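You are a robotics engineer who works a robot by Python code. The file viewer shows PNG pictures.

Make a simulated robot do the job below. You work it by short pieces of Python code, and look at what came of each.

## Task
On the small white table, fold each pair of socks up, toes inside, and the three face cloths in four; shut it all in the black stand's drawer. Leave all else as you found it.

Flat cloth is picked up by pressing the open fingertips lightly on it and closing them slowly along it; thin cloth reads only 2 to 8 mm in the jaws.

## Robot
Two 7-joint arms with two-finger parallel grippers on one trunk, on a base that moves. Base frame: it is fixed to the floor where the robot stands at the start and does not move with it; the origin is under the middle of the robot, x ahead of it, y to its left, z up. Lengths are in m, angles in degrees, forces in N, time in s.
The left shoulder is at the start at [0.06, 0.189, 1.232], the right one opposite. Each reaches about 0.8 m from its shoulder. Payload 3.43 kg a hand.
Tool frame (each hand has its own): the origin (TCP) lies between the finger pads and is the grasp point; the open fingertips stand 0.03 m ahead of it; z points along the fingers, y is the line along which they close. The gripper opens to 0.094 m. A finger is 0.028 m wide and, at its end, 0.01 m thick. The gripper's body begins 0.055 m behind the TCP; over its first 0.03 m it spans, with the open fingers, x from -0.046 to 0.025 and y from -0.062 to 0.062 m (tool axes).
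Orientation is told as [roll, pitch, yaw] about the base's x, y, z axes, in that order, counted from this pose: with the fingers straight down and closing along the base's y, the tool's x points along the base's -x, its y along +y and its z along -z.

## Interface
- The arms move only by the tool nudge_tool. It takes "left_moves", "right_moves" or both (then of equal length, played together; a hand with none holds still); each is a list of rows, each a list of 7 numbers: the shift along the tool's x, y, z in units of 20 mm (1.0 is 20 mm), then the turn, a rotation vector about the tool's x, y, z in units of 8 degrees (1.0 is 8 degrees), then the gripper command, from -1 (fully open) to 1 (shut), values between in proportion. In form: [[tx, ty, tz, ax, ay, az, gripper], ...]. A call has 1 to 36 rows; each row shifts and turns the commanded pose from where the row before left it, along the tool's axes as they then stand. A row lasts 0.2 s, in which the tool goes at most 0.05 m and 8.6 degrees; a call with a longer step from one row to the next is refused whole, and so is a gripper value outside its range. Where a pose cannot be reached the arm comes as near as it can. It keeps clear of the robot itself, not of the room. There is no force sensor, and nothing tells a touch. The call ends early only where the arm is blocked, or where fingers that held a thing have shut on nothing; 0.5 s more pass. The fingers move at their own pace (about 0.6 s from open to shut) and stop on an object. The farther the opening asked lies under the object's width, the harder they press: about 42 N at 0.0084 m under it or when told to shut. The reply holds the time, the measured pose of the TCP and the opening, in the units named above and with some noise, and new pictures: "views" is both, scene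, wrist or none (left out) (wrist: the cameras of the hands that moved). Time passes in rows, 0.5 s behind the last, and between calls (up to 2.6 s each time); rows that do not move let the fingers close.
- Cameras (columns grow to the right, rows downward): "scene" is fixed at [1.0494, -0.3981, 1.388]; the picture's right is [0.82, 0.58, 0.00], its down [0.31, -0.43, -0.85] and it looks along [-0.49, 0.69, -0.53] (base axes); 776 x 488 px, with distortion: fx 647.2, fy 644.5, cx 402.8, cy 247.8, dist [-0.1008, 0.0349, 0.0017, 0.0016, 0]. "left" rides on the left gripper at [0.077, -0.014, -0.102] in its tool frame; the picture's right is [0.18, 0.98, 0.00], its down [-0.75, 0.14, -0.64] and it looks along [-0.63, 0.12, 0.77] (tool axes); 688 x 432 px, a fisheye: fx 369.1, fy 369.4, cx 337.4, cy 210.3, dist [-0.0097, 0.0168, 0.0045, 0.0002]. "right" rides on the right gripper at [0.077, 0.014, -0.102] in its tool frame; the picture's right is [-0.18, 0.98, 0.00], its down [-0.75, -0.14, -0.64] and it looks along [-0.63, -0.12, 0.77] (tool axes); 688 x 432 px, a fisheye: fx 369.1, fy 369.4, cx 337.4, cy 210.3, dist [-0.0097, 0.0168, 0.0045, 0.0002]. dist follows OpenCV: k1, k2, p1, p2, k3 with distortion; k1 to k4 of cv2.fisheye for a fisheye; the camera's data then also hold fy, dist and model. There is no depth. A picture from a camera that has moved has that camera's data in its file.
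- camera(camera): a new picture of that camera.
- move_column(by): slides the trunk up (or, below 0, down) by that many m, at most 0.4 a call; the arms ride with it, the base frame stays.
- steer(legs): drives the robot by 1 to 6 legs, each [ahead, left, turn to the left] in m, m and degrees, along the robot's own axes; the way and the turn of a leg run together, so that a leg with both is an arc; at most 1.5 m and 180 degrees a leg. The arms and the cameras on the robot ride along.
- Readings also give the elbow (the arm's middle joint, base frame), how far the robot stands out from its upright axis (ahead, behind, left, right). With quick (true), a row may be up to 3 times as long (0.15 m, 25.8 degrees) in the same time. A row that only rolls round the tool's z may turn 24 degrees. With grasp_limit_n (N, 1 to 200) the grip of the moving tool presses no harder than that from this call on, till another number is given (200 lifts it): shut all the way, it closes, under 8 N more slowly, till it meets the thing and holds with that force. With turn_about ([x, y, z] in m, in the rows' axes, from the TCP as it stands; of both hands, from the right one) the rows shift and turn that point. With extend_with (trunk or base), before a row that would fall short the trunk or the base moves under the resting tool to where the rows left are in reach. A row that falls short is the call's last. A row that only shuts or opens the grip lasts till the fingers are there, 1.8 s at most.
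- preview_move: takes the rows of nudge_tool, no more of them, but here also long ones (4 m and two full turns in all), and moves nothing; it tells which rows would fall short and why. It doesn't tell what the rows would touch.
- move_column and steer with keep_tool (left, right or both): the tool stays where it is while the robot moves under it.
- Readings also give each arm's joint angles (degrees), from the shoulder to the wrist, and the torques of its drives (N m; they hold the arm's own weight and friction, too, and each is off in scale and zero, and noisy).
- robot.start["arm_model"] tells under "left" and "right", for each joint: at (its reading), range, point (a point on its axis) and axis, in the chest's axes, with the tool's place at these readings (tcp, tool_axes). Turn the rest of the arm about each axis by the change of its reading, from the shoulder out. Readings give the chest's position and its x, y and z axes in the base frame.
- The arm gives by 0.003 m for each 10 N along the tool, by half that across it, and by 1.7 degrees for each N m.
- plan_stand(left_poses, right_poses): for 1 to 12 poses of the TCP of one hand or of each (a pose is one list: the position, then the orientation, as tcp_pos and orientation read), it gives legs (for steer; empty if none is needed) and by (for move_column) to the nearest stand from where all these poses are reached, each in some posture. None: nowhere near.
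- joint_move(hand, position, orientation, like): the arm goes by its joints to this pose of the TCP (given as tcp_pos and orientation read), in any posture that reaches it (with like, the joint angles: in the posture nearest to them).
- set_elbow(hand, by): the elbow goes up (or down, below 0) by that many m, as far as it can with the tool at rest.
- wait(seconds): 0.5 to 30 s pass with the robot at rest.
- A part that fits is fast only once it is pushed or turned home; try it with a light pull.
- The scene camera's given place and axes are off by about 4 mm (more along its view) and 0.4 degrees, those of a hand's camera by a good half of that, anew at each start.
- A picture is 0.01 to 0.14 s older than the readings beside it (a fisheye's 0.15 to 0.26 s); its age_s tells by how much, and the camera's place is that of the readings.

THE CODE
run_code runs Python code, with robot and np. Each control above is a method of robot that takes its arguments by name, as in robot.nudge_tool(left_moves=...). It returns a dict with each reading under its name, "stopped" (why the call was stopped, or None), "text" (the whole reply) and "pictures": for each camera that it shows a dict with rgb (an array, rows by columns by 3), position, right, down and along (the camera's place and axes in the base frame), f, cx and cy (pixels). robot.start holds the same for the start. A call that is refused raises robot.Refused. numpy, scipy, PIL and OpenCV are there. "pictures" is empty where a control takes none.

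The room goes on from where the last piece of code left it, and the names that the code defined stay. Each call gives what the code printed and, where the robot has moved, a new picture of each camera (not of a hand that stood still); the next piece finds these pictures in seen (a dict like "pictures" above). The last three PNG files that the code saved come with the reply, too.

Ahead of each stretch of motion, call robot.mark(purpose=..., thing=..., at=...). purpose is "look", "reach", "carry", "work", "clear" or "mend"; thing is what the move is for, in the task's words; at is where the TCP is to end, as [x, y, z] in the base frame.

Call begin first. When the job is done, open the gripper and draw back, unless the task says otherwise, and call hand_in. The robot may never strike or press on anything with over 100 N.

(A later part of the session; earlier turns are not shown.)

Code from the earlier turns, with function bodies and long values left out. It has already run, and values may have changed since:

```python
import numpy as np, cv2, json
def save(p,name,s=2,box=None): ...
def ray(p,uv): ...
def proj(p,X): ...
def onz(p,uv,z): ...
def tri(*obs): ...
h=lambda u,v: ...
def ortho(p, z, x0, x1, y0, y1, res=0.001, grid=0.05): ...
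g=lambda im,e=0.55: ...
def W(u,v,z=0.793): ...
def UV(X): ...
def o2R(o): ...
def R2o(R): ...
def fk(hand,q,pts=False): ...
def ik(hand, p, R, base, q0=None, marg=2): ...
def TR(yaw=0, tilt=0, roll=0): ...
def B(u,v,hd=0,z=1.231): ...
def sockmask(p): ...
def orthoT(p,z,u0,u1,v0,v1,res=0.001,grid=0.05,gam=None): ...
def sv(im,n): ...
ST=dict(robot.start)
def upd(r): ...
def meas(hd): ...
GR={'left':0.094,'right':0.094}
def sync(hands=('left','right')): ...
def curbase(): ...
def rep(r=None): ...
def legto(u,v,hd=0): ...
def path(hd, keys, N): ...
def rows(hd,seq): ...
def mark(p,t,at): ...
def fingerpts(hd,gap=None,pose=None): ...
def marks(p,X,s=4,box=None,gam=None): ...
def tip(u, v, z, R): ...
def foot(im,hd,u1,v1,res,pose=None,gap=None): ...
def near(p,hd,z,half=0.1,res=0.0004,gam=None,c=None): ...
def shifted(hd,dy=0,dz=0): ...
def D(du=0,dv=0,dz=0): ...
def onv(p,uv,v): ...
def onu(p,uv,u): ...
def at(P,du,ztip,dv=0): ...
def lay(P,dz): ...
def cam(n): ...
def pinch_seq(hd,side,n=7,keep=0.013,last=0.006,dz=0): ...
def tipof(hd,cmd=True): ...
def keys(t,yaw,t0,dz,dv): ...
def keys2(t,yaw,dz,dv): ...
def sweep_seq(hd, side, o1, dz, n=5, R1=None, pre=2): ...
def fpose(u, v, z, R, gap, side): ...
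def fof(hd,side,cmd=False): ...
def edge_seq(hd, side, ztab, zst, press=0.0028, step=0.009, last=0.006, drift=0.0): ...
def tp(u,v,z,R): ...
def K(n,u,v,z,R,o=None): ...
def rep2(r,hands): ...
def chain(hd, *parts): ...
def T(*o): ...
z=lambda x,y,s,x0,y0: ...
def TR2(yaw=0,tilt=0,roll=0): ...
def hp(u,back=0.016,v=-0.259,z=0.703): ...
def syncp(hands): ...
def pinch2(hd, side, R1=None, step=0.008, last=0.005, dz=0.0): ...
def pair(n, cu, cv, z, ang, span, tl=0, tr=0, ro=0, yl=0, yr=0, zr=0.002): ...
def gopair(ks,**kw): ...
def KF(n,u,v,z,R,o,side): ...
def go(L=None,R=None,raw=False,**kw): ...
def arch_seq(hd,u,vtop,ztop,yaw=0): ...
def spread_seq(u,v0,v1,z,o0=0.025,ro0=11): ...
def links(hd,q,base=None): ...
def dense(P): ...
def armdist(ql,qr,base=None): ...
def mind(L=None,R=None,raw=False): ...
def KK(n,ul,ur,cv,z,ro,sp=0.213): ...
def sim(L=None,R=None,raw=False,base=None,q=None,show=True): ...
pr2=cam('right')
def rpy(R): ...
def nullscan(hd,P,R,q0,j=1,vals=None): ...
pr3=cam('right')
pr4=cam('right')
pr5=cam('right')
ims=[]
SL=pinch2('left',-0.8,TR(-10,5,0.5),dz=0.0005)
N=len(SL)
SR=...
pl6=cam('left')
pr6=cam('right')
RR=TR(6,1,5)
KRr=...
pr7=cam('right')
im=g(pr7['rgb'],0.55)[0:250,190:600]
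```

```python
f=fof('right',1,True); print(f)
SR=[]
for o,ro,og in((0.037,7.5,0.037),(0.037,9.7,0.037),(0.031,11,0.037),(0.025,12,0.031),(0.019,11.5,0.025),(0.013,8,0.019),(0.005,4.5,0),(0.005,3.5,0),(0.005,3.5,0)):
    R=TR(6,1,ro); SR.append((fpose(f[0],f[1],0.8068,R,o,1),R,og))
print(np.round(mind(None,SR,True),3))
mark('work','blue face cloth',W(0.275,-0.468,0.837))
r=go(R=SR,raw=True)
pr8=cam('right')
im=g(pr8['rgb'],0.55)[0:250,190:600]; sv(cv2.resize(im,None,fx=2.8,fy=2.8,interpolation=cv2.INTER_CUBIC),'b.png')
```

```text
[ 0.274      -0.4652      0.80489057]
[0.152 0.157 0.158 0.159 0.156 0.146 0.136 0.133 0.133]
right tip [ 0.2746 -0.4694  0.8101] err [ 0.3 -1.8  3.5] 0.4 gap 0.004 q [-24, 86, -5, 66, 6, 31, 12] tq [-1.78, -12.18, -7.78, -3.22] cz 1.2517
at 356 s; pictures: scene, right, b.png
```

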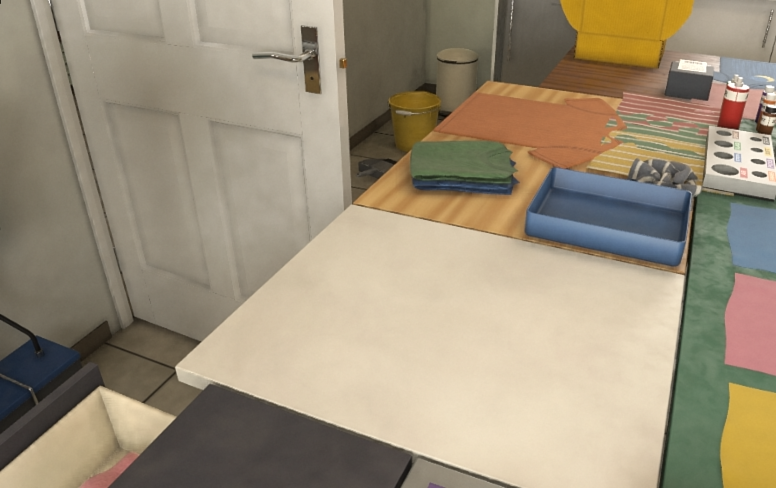

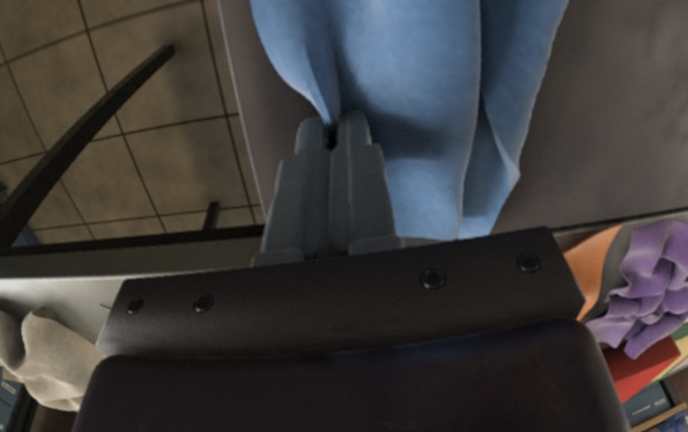

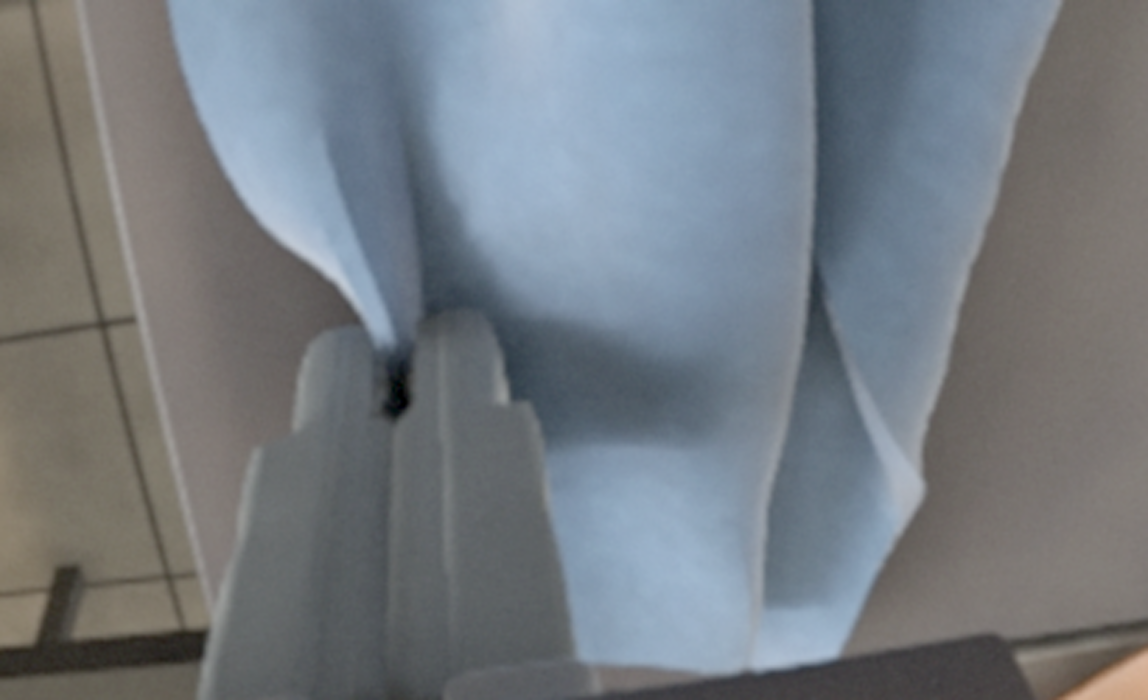

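```python
def pairm(n,cu,cv,z,ang,span,tl=0,tr=0,ro=0,yl=0,yr=0,zr=0.002,ror=0):
    e=np.array([np.cos(np.radians(ang)),np.sin(np.radians(ang))])*span/2
    return K(n,cu+e[0],cv+e[1],z,TR(ang-180+yl,tl,ro),0),K(n,cu-e[0],cv-e[1],z+zr,TR(ang-180+yr,tr,ro+ror),0)
print(tipof('left'),tipof('right'))
ks=[pairm(3,0.179,-0.463,0.835,176,0.191,4,1,0.5,-5,8,0.006,2),
    pairm(8,0.19,-0.445,0.92,160,0.190,2,1,0,-2,3),
    pairm(14,0.225,-0.44,1.01,126,0.190,0,1,0),
    pairm(20,0.255,-0.46,1.066,90,0.190)]
o,q=sim([k[0] for k in ks],[k[1] for k in ks])
_=gopair(ks,dry=True)
```

```text
[ 0.0819     -0.4626      0.79925413] [ 0.2743     -0.4677      0.80669057]
1 (0.131, array([ 0.038, -0.446,  1.226]), array([ 0.096, -0.56 ,  1.256])) [-32  29  81  62 -24   5  46] [-24  86  -5  65   5  32  14]
3 (0.13, array([ 0.044, -0.442,  1.252]), array([ 0.094, -0.559,  1.278])) [-30  26  75  71 -21   5  42] [-24  82  -5  69   4  33  17]
5 (0.132, array([ 0.055, -0.432,  1.284]), array([ 0.117, -0.548,  1.294])) [-27  24  64  85 -16   4  32] [-25  77  -6  72   2  35  25]
7 (0.141, array([ 0.071, -0.413,  1.295]), array([ 0.133, -0.54 ,  1.308])) [-22  26  50  99  -3   4   7] [-25  73  -6  75  -1  38  37]
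9 (0.162, array([ 0.078, -0.392,  1.3  ]), array([ 0.15 , -0.535,  1.322])) [-18  20  48 101   2  10 -10] [-24  69  -7  78  -1  40  47]
11 (0.175, array([ 0.123, -0.379,  1.216]), array([ 0.227, -0.512,  1.263])) [-13  17  44 101   2  17 -25] [-23  64  -8  81  -2  42  58]
13 (0.182, array([ 0.155, -0.366,  1.232]), array([ 0.252, -0.516,  1.263])) [ -9  17  40  98   0  25 -39] [-21  60  -8  84  -2  44  70]
15 (0.182, array([ 0.182, -0.364,  1.256]), array([ 0.26 , -0.527,  1.277])) [ -8  18  36  94   0  32 -51] [-20  57  -9  86  -1  46  80]
17 (0.18, array([ 0.21 , -0.364,  1.277]), array([ 0.272, -0.533,  1.279])) [ -8  21  32  89   0  38 -63] [-19  53  -9  89  -1  47  91]
19 (0.184, array([ 0.24 , -0.365,  1.294]), array([ 0.261, -0.548,  1.296])) [ -7  25  28  83   0  44 -76] [-17  49  -9  93   0  47 101]
20 (0.19, array([ 0.255, -0.365,  1.301]), array([ 0.255, -0.555,  1.303])) [ -7  27  26  79   0  47 -83] [-17  47  -9  96   0  46 106]
left_moves 20 max step 0.0226 6.3
right_moves 20 max step 0.0175 6.5
every row is in reach
at 356 s; pictures: scene
```

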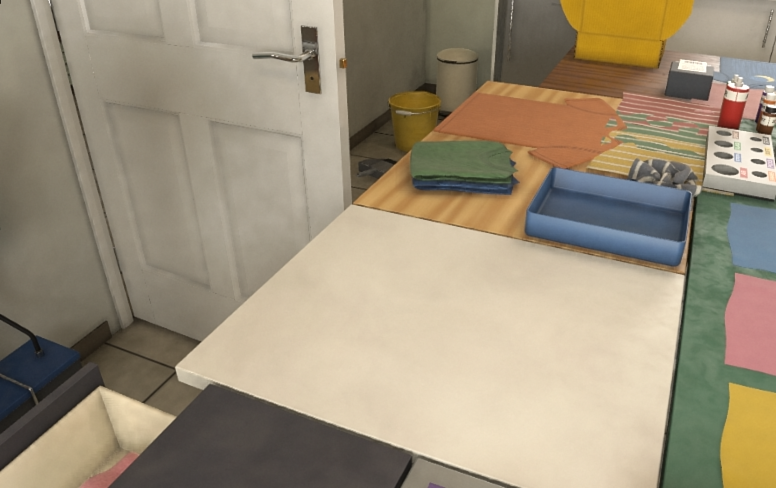

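```python
a=path('left',[k[0] for k in ks],20); b=path('right',[k[1] for k in ks],20)
sp=[np.linalg.norm((x[0]+x[1][:,2]*0.03)-(y[0]+y[1][:,2]*0.03)) for x,y in zip(a,b)]; print(np.round(sp,4))
assert max(sp)<0.195
mark('carry','blue face cloth',W(0.255,-0.555,1.098))
r=gopair(ks)
pl9=cam('left'); pr9=cam('right')
sv(np.vstack([g(pl9['rgb'],0.7),g(pr9['rgb'],0.7)]),'a.png')
```

```text
[0.1923 0.1918 0.1911 0.1905 0.1902 0.1902 0.1903 0.19   0.189  0.1882 0.1884 0.1896 0.1907 0.19   0.1876 0.1853 0.1839 0.1839 0.1858 0.19  ]
left tip [ 0.2559 -0.3658  1.0663] err [ 0.9 -0.9  0.4] 0.4 gap 0.0034 q [-8, 27, 26, 80, 0, 47, -82] tq [-0.83, -13.64, -5.35, -5.41] cz 1.2516
right tip [ 0.2543 -0.5566  1.0689] err [-0.8 -1.7  0.9] 0.2 gap 0.004 q [-16, 44, -5, 95, 0, 46, 106] tq [-0.9, -12.63, -9.7, -5.2] cz 1.2516
at 361 s; pictures: scene, right, left, a.png
```

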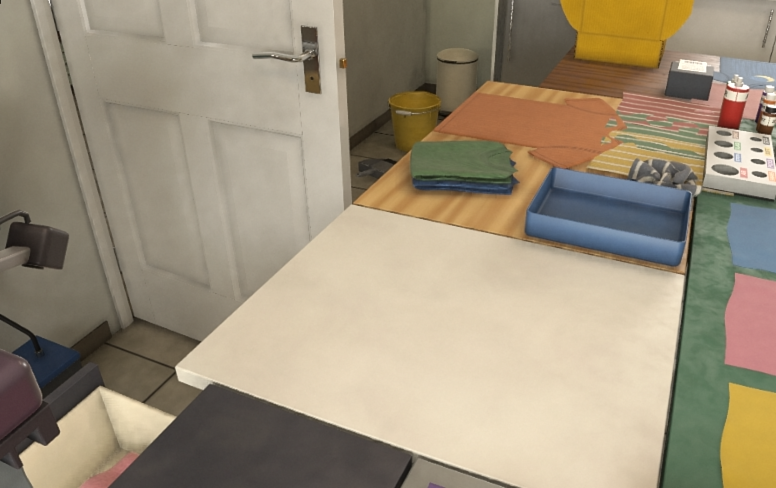

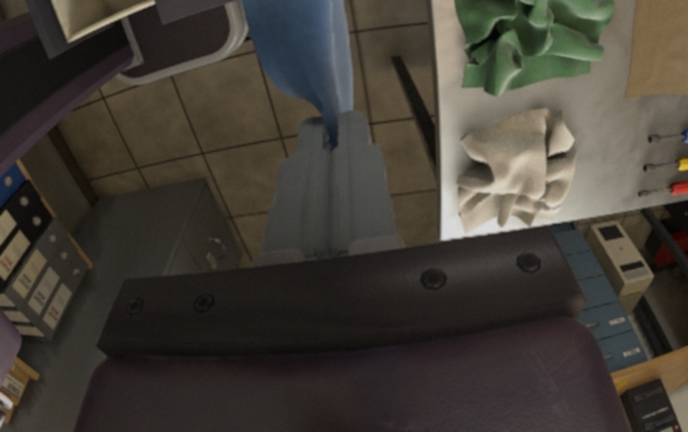

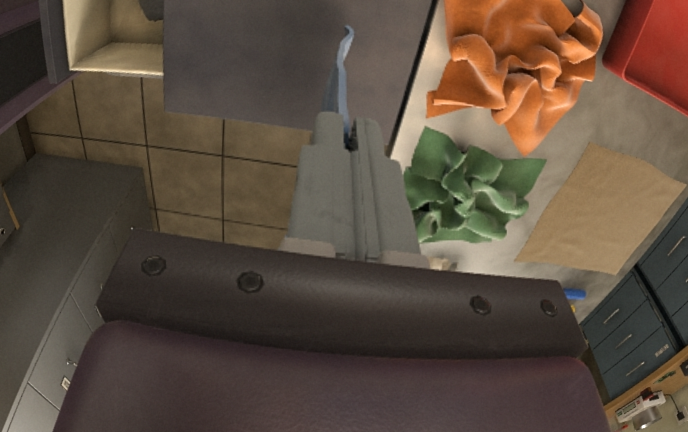

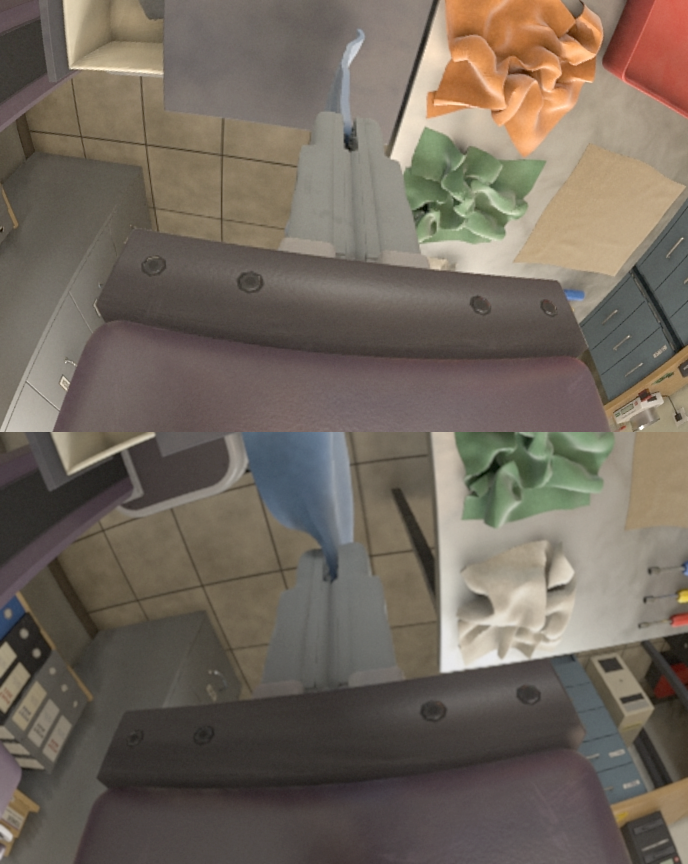

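```python
mark('carry','blue face cloth',W(0.255,0.19,1.098))
r=robot.steer(legs=[legto(-0.242,0.255)]); upd(r); sync(); GR['left']=0; GR['right']=0
print(r['stopped'], UV(np.array(list(curbase()[:2])+[0])), curbase(), tipof('right'), tipof('left'), ST['left_finger_gap'], ST['right_finger_gap'], GR)
ps=cam('scene'); sv(marks(ps,None,2.5,(100,60,500,420),0.9),'a.png')
```

```text
None [-0.2392  0.2485  0.    ] (0.1381, 0.1477, 11.5, 1.2514) [0.2575     0.185      1.06855811] [0.2584 0.3759 1.0653] 0.0034 0.004 {'left': 0, 'right': 0}
at 365 s; pictures: scene, right, left, a.png
```

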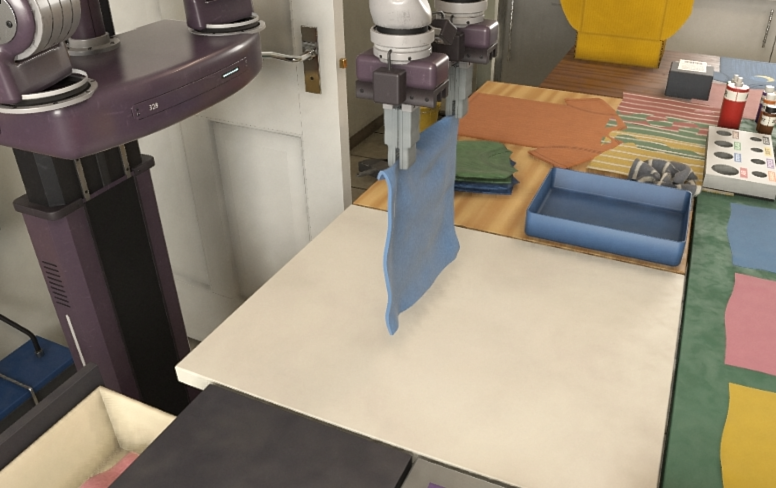

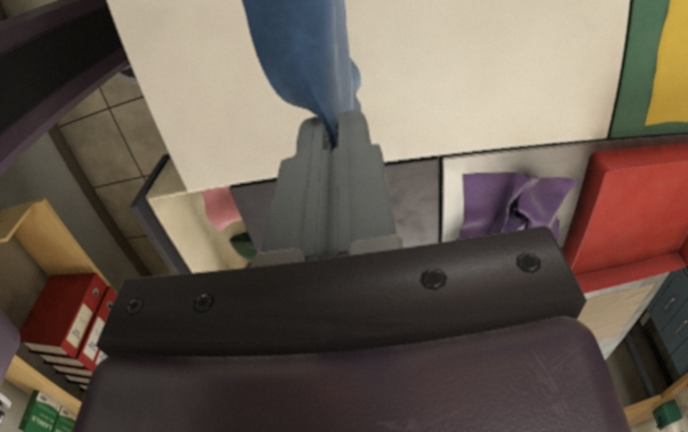

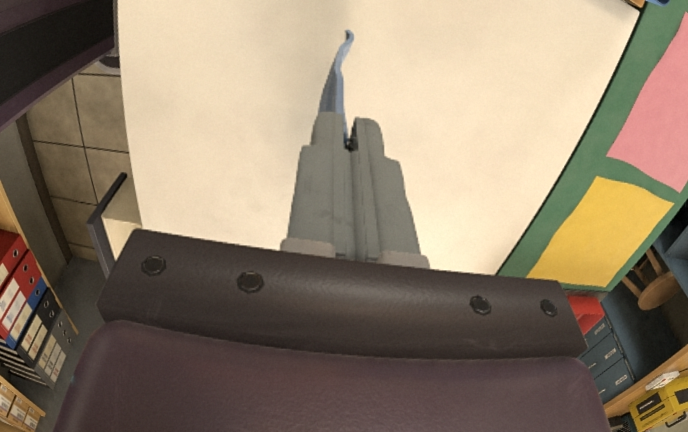

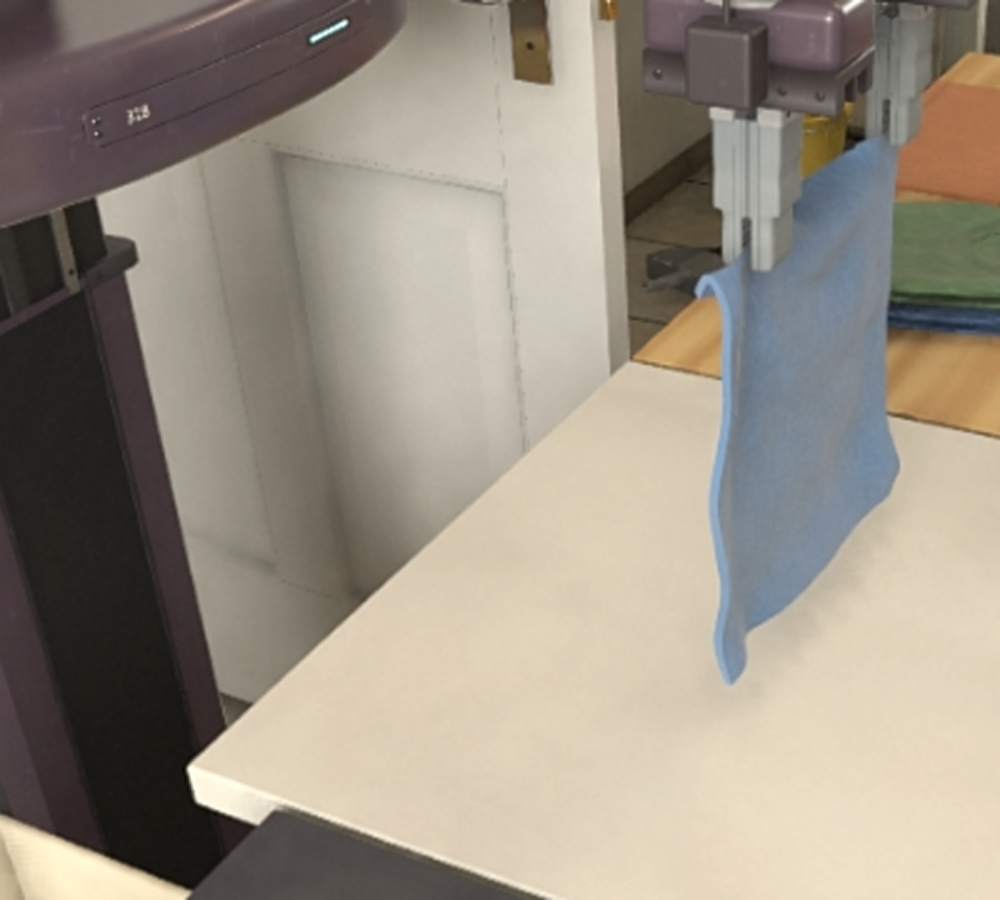

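```python
ps=cam('scene'); pl=cam('left')
sv(marks(ps,None,5,(360,100,480,345),0.9),'a.png')
print(T((ps,(457,257)),(pl,(349,31))))
for px in [(392,334),(457,257),(379,177),(425,292)]: print(px,onu(ps,px,0.258),onv(ps,px,0.135),onv(ps,px,0.385))
```

```text
(array([0.2698, 0.3738, 0.8216]), [0.0011, 0.0011])
(392, 334) [[0.258  0.1418 0.8316]] [[0.2612 0.135  0.8378]] [[0.1457 0.385  0.6111]]
(457, 257) [[0.258  0.4068 0.7992]] [[0.3457 0.135  0.9814]] [[0.265  0.385  0.8138]]
(379, 177) [[0.258  0.1123 1.0778]] [[0.247  0.135  1.0657]] [[0.1256 0.385  0.933 ]]
(425, 292) [[0.258  0.261  0.8226]] [[0.3067 0.135  0.9198]] [[0.21   0.385  0.7269]]
at 365 s; pictures: a.png
```

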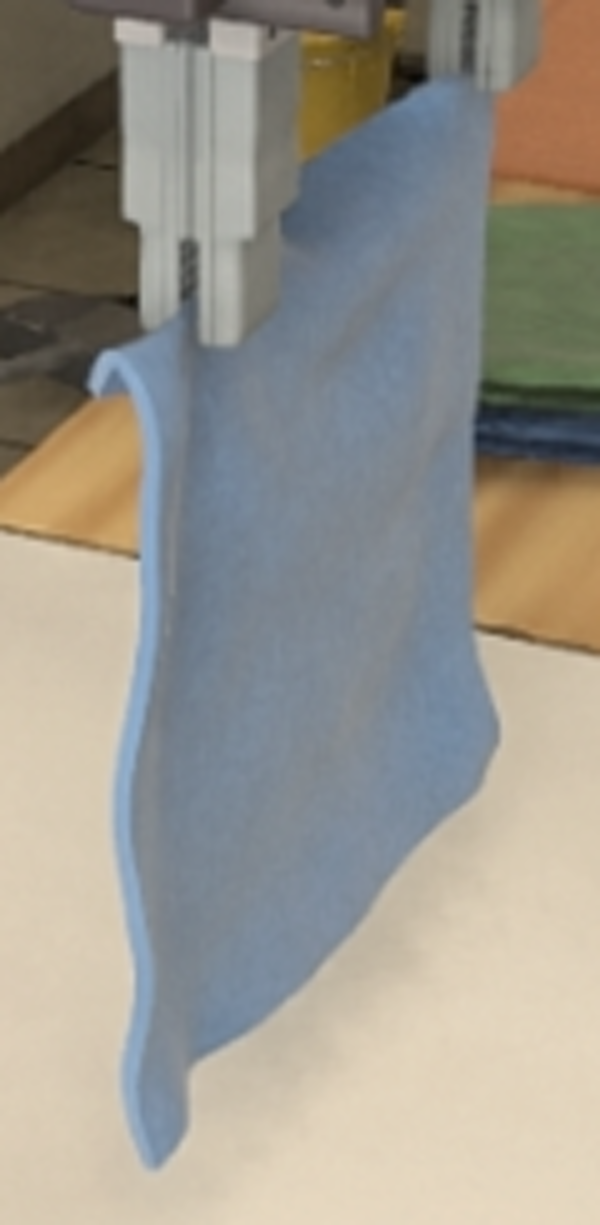

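```python
cvb=0.285
ks=[pairm(n,u,cvb,z,90,0.190,zr=0.003) for n,u,z in((3,0.286,1.054),(6,0.276,1.023),(10,0.21,0.976),(14,0.128,0.92),(18,0.08,0.878))]
o,q=sim([k[0] for k in ks],[k[1] for k in ks],show=False); print(min(o),q)
mark('work','blue face cloth',W(0.08,0.19,0.911))
r=gopair(ks)
ps=cam('scene'); sv(orthoT(ps,0.796,0.0,0.36,0.06,0.46,0.0005,0.02,0.9),'a.png'); sv(marks(ps,None,3,(200,170,520,420),0.9),'b.png')
```

```text
0.183 {'left': array([-11.8,  28.9,  51.2, 101.6,  -2.9,  -1.6, -75. ]), 'right': array([-27. ,  49.2,  17. , 118.3,   0.3,  -4.4, 116.5])}
left tip [0.0799 0.3777 0.8779] err [-0.1 -2.3 -0.1] 0.2 gap 0.0034 q [-12, 24, 58, 98, 0, 1, -78] tq [-1.1, -10.5, -3.46, -0.58] cz 1.2476
right tip [0.0802 0.1881 0.8812] err [ 0.2 -1.9  0.2] 0.1 gap 0.004 q [-27, 49, 16, 120, 0, -4, 117] tq [-0.85, -10.89, -6.76, -0.41] cz 1.2476
at 370 s; pictures: scene, right, left, a.png, b.png
```

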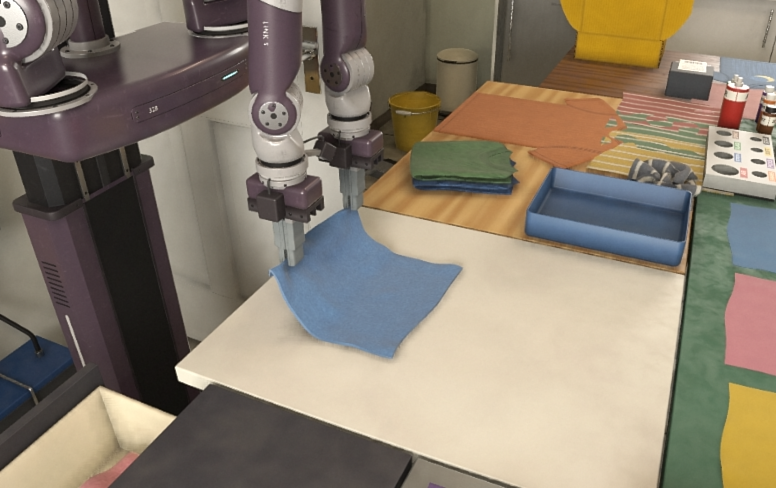

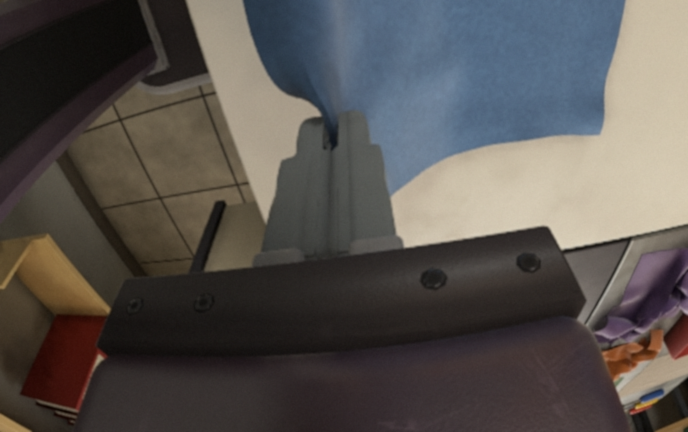

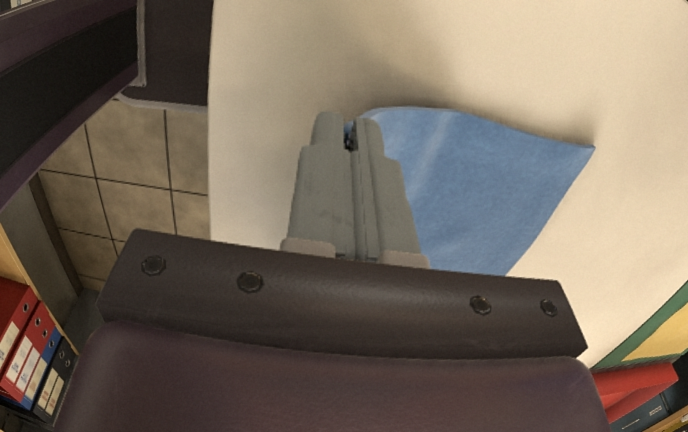

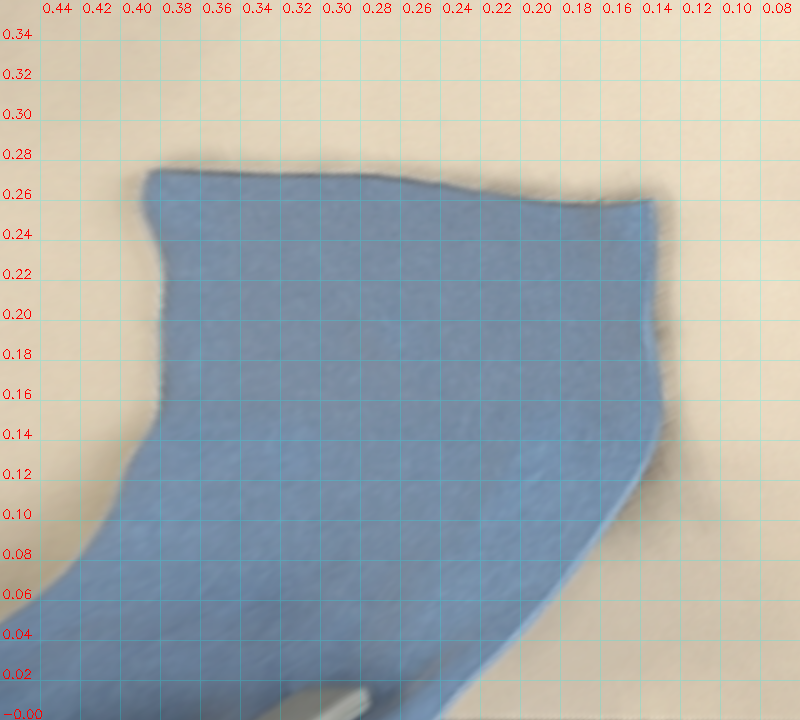

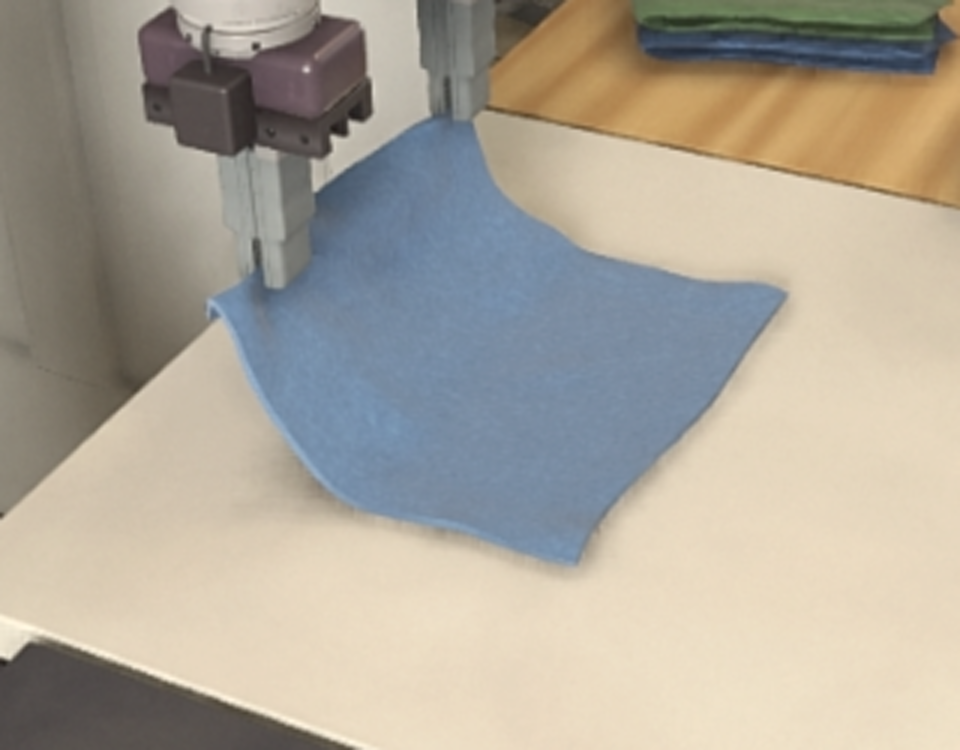

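```python
pl=cam('left'); pr=cam('right')
print(onz(pl,(594,147),0.8015), onz(pr,(601,134),0.8045))
print(T((ps,(462.5,267.5)),(pl,(594,147))), T((ps,(392.5,357.5)),(pr,(601,134))))
sv(np.hstack([orthoT(pl,0.8015,0.0,0.32,0.2,0.44,0.0005,0.02,0.9),orthoT(pr,0.8045,0.0,0.32,0.08,0.32,0.0005,0.02,0.8)]),'a.png')
```

```text
[[0.61756723 0.38233408 0.8015    ]] [[0.66291097 0.13566643 0.8045    ]]
(array([0.278 , 0.3796, 0.8004]), [0.001, 0.001]) (array([0.2679, 0.1287, 0.8055]), [0.0034, 0.0034])
at 370 s; pictures: a.png
```

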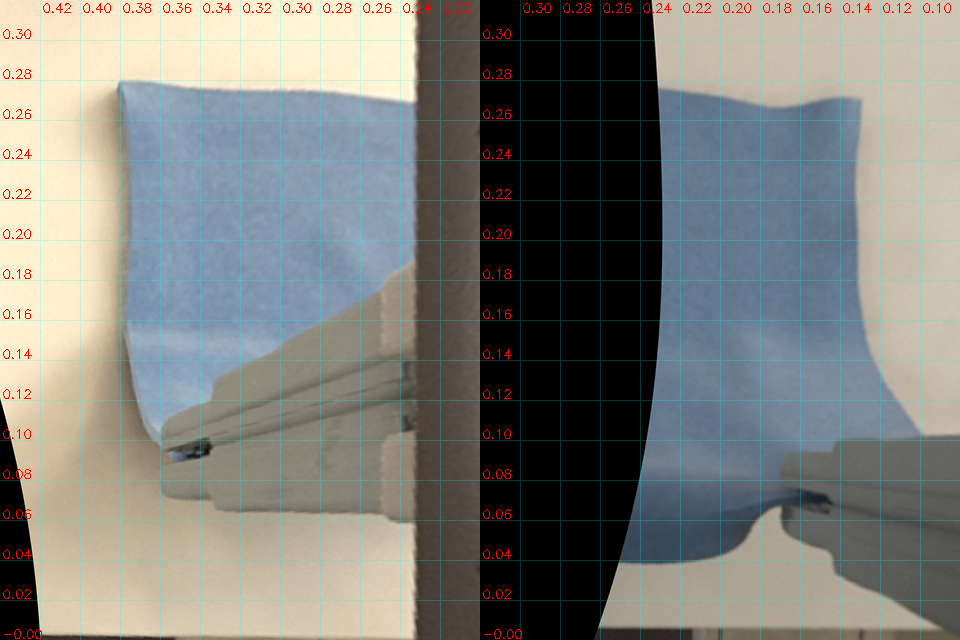

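```python
def KKm(n,ul,ur,z,ro,vl=0.379,vr=0.189):
    return K(n,ul,vl,z,TR(-90,0,-ro),0),K(n,ur,vr,z+0.003,TR(-90,0,-ro),0)
ks=[KKm(4,0.13,0.128,0.898,0),KKm(9,0.20,0.194,0.868,9),KKm(13,0.247,0.238,0.822,18)]
o,q=sim([k[0] for k in ks],[k[1] for k in ks],show=True)
mark('work','blue face cloth',W(0.238,0.189,0.853))
r=gopair(ks)
ps=cam('scene'); sv(orthoT(ps,0.796,0.06,0.36,0.06,0.46,0.0005,0.02,0.9),'a.png'); sv(marks(ps,None,4,(290,200,510,400),0.9),'b.png')
```

```text
1 (0.19, array([0.092, 0.379, 1.122]), array([0.091, 0.19 , 1.12 ])) [-11  23  56  97   1   4 -80] [-27  48  14 118   1  -1 115]
3 (0.19, array([0.117, 0.379, 1.132]), array([0.115, 0.189, 1.135])) [-10  24  53  94   0   8 -80] [-25  48  12 116   0   4 115]
5 (0.19, array([0.144, 0.379, 0.926]), array([0.142, 0.189, 0.929])) [ -9  28  50  89   1  14 -82] [-23  51  10 111   1   9 111]
7 (0.19, array([0.191, 0.379, 1.119]), array([0.186, 0.189, 1.121])) [ -8  37  45  80   2  23 -84] [-20  57   7 102   4  19 106]
9 (0.19, array([0.237, 0.379, 1.1  ]), array([0.231, 0.189, 1.103])) [ -7  48  38  70   2  33 -85] [-18  65   3  90   6  30 103]
11 (0.19, array([0.231, 0.379, 0.877]), array([0.224, 0.189, 0.88 ])) [ -6  60  31  59   2  44 -85] [-17  74   0  78   6  41 102]
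13 (0.19, array([0.319, 0.379, 1.045]), array([0.31 , 0.189, 1.048])) [ -6  78  14  51   2  55 -86] [-16  87  -5  61   6  55 101]
left tip [0.2471 0.3774 0.8216] err [-0.1 -1.6 -0.3] 0.4 gap 0.0032 q [-6, 76, 17, 51, 2, 54, -85] tq [-1.01, -16.51, -5.08, -4.48] cz 1.2471
right tip [0.2391 0.1875 0.8248] err [ 1.2 -1.7 -0.1] 0.3 gap 0.004 q [-15, 86, -4, 61, 6, 54, 101] tq [-0.66, -15.85, -9.61, -3.12] cz 1.2471
at 374 s; pictures: scene, right, left, a.png, b.png
```

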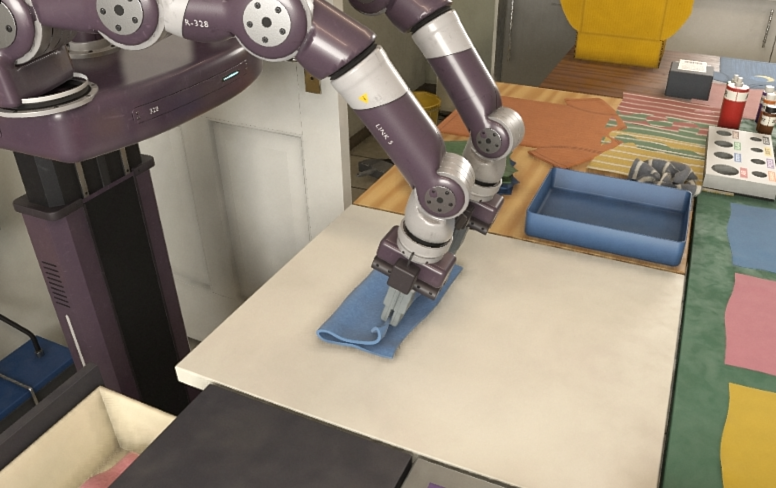

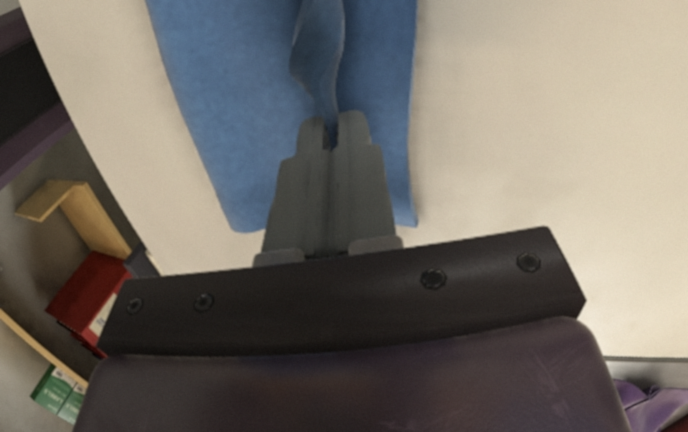

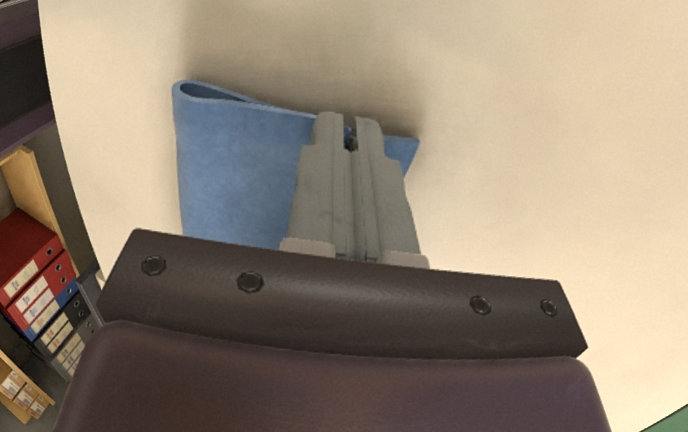

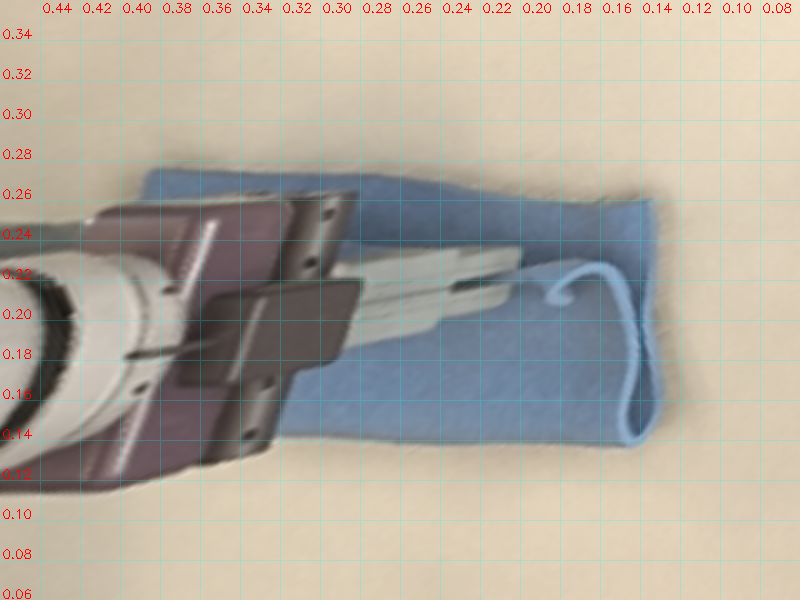

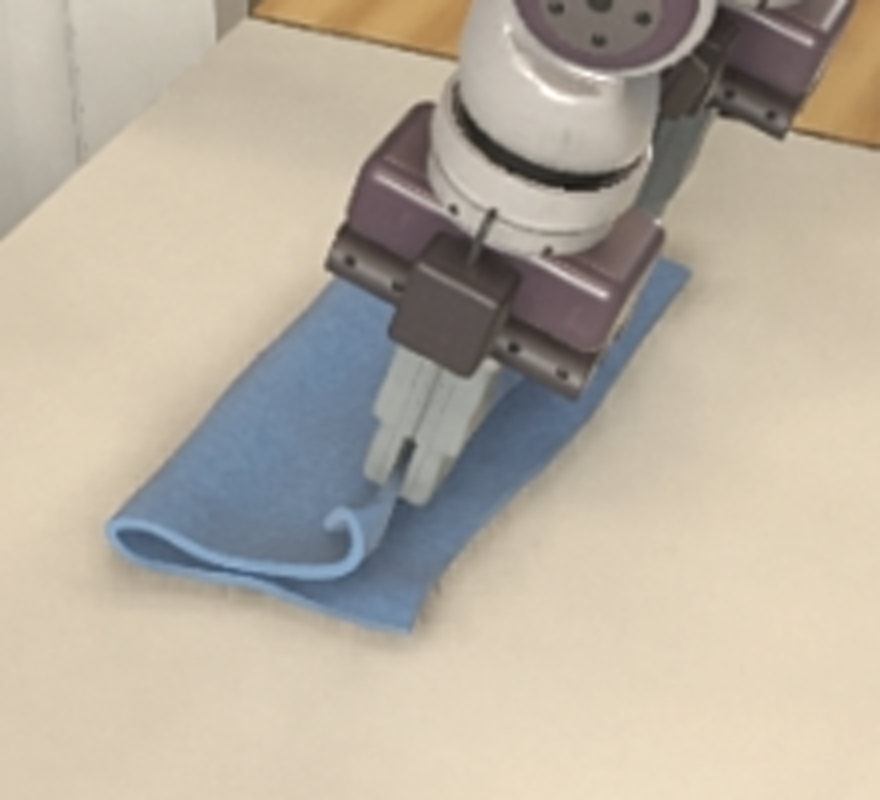

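```python
fl=fof('left',-1,True); fr=fof('right',-1,True); print(fl,fr)
def rel(f):
    return [KF(2,f[0],f[1],f[2],TR(-90,0,-15),0.022,-1),KF(4,f[0]-0.001,f[1],f[2]+0.002,TR(-90,0,-12),0.05,-1),KF(6,f[0]-0.002,f[1],f[2]+0.016,TR(-90,0,-10),0.052,-1),KF(9,f[0]-0.008,f[1],f[2]+0.05,TR(-90,0,-6),0.052,-1)]
KLl,KRr=rel(fl),rel(fr)
o,q=sim(KLl,KRr)
mark('clear','blue face cloth',W(0.25,0.189,0.90))
r=go(L=KLl,R=KRr)
ps=cam('scene'); sv(marks(ps,None,4,(290,200,510,400),0.9),'b.png')
pl=cam('left'); pr=cam('right')
sv(np.hstack([orthoT(pl,0.806,0.1,0.32,0.2,0.44,0.0005,0.02,0.9),orthoT(pr,0.809,0.1,0.32,0.08,0.32,0.0005,0.02,0.8)]),'a.png')
```

```text
[0.247 0.379 0.822] [0.238 0.189 0.825]
1 (0.189, array([0.319, 0.379, 1.046]), array([0.31 , 0.189, 1.048])) [ -6  77  16  50   2  53 -86] [-16  86  -4  61   5  53 102]
3 (0.19, array([0.32 , 0.378, 1.047]), array([0.311, 0.189, 1.051])) [ -6  76  17  50   2  51 -85] [-16  86  -4  61   4  50 102]
5 (0.19, array([0.276, 0.379, 0.853]), array([0.268, 0.19 , 0.856])) [ -6  74  18  52   2  47 -85] [-16  84  -3  64   4  46 102]
7 (0.19, array([0.306, 0.379, 1.075]), array([0.297, 0.19 , 1.079])) [ -6  68  21  57   2  43 -85] [-16  78  -2  70   4  42 103]
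9 (0.19, array([0.29 , 0.379, 1.103]), array([0.28 , 0.189, 1.106])) [ -6  59  24  64   1  38 -85] [-17  71   0  78   3  37 104]
left tip [0.2647 0.3776 0.8695] err [-0.2 -1.6  0.3] 0.3 gap 0.0502 q [-7, 59, 24, 65, 1, 38, -84] tq [-0.73, -15.52, -5.08, -4.83] cz 1.247
right tip [0.2556 0.187  0.8719] err [-0.3 -2.3 -0.3] 0.4 gap 0.0529 q [-16, 70, 1, 78, 3, 36, 103] tq [-0.4, -14.91, -9.96, -3.98] cz 1.247
at 376 s; pictures: scene, right, left, b.png, a.png
```

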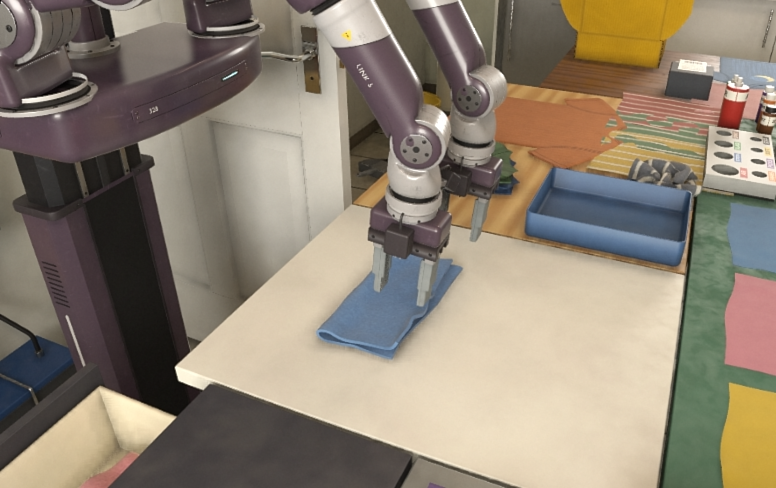

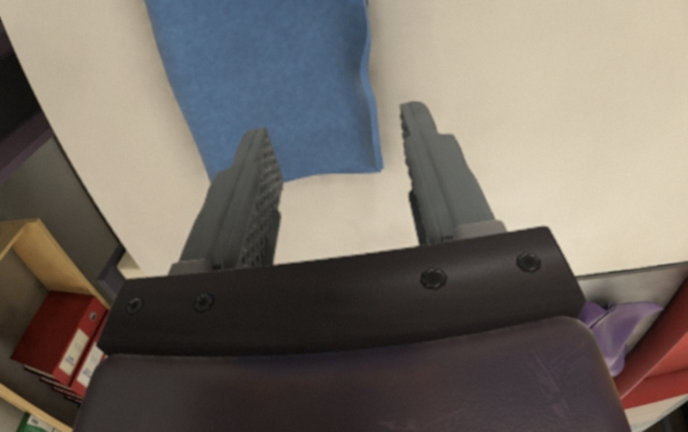

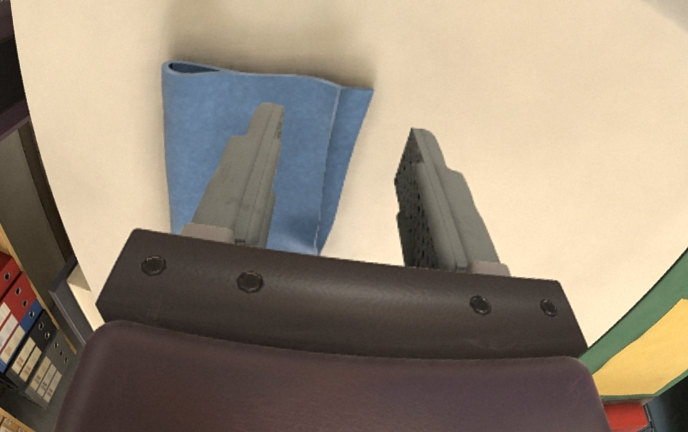

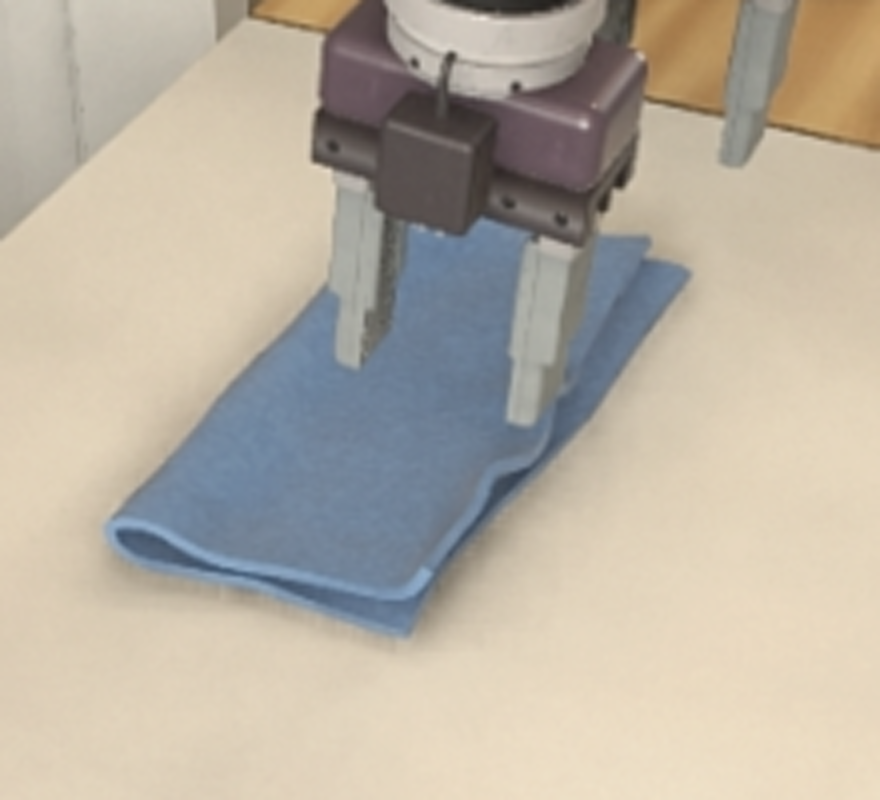

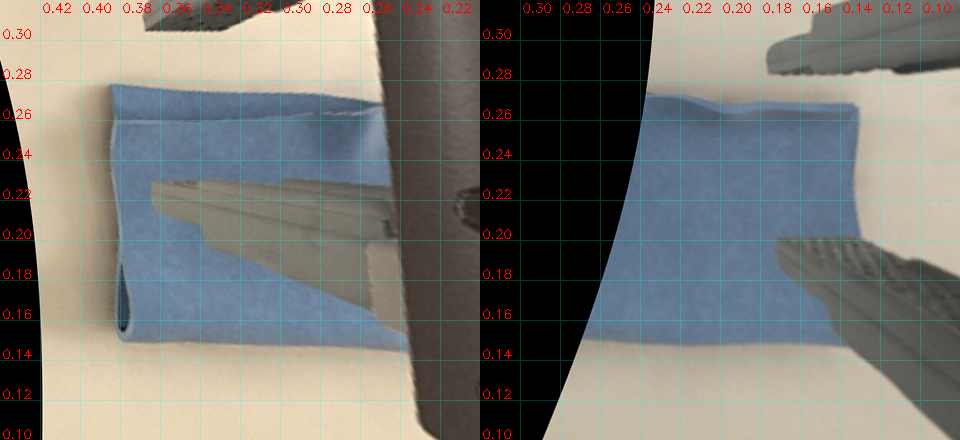

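```python
Rg=TR(0,0,-4.5)
KLl=[K(5,0.235,0.47,0.925,TR(-85,0,-3),0.052),K(11,0.17,0.575,0.96,TR(-70,0,0),0.052)]
KRr=[K(6,0.232,0.265,0.885,TR(-48,0,-4),0.056),KF(13,0.209,0.33,0.842,Rg,0.058,-1)]
o,q=sim(KLl,KRr,show=False); print(np.round(o,3),q)
mark('reach','blue face cloth',W(0.209,0.359,0.87))
r=go(L=KLl,R=KRr)
pr=cam('right'); sv(near(pr,'right',0.8075,0.1,0.0003,0.8,c=(0.21,0.34)),'a.png')
ps=cam('scene'); sv(orthoT(ps,0.80,0.1,0.32,0.08,0.44,0.0005,0.02,0.9),'b.png')
```

```text
[0.194 0.198 0.202 0.206 0.21  0.216 0.224 0.233 0.24  0.24  0.232 0.217 0.202] {'left': array([ 22.6,  29.4,  33.9,  92.4,   0.1,  24.5, -92.4]), 'right': array([-39.9,  80.7,  -2.1,  65.1,  -5.5,  39.4,  43.9])}
left tip [0.1697 0.5732 0.9599] err [-0.3 -2.   0. ] 0.3 gap 0.0502 q [22, 28, 34, 93, -1, 24, -91] tq [-0.76, -12.13, -5.11, -3.82] cz 1.2471
right tip [0.2085 0.3575 0.8401] err [-0.5 -1.4  0.4] 0.2 gap 0.0588 q [-40, 79, 0, 65, -6, 39, 44] tq [-0.3, -15.97, -10.08, -4.13] cz 1.2471
at 380 s; pictures: scene, right, left, a.png, b.png
```

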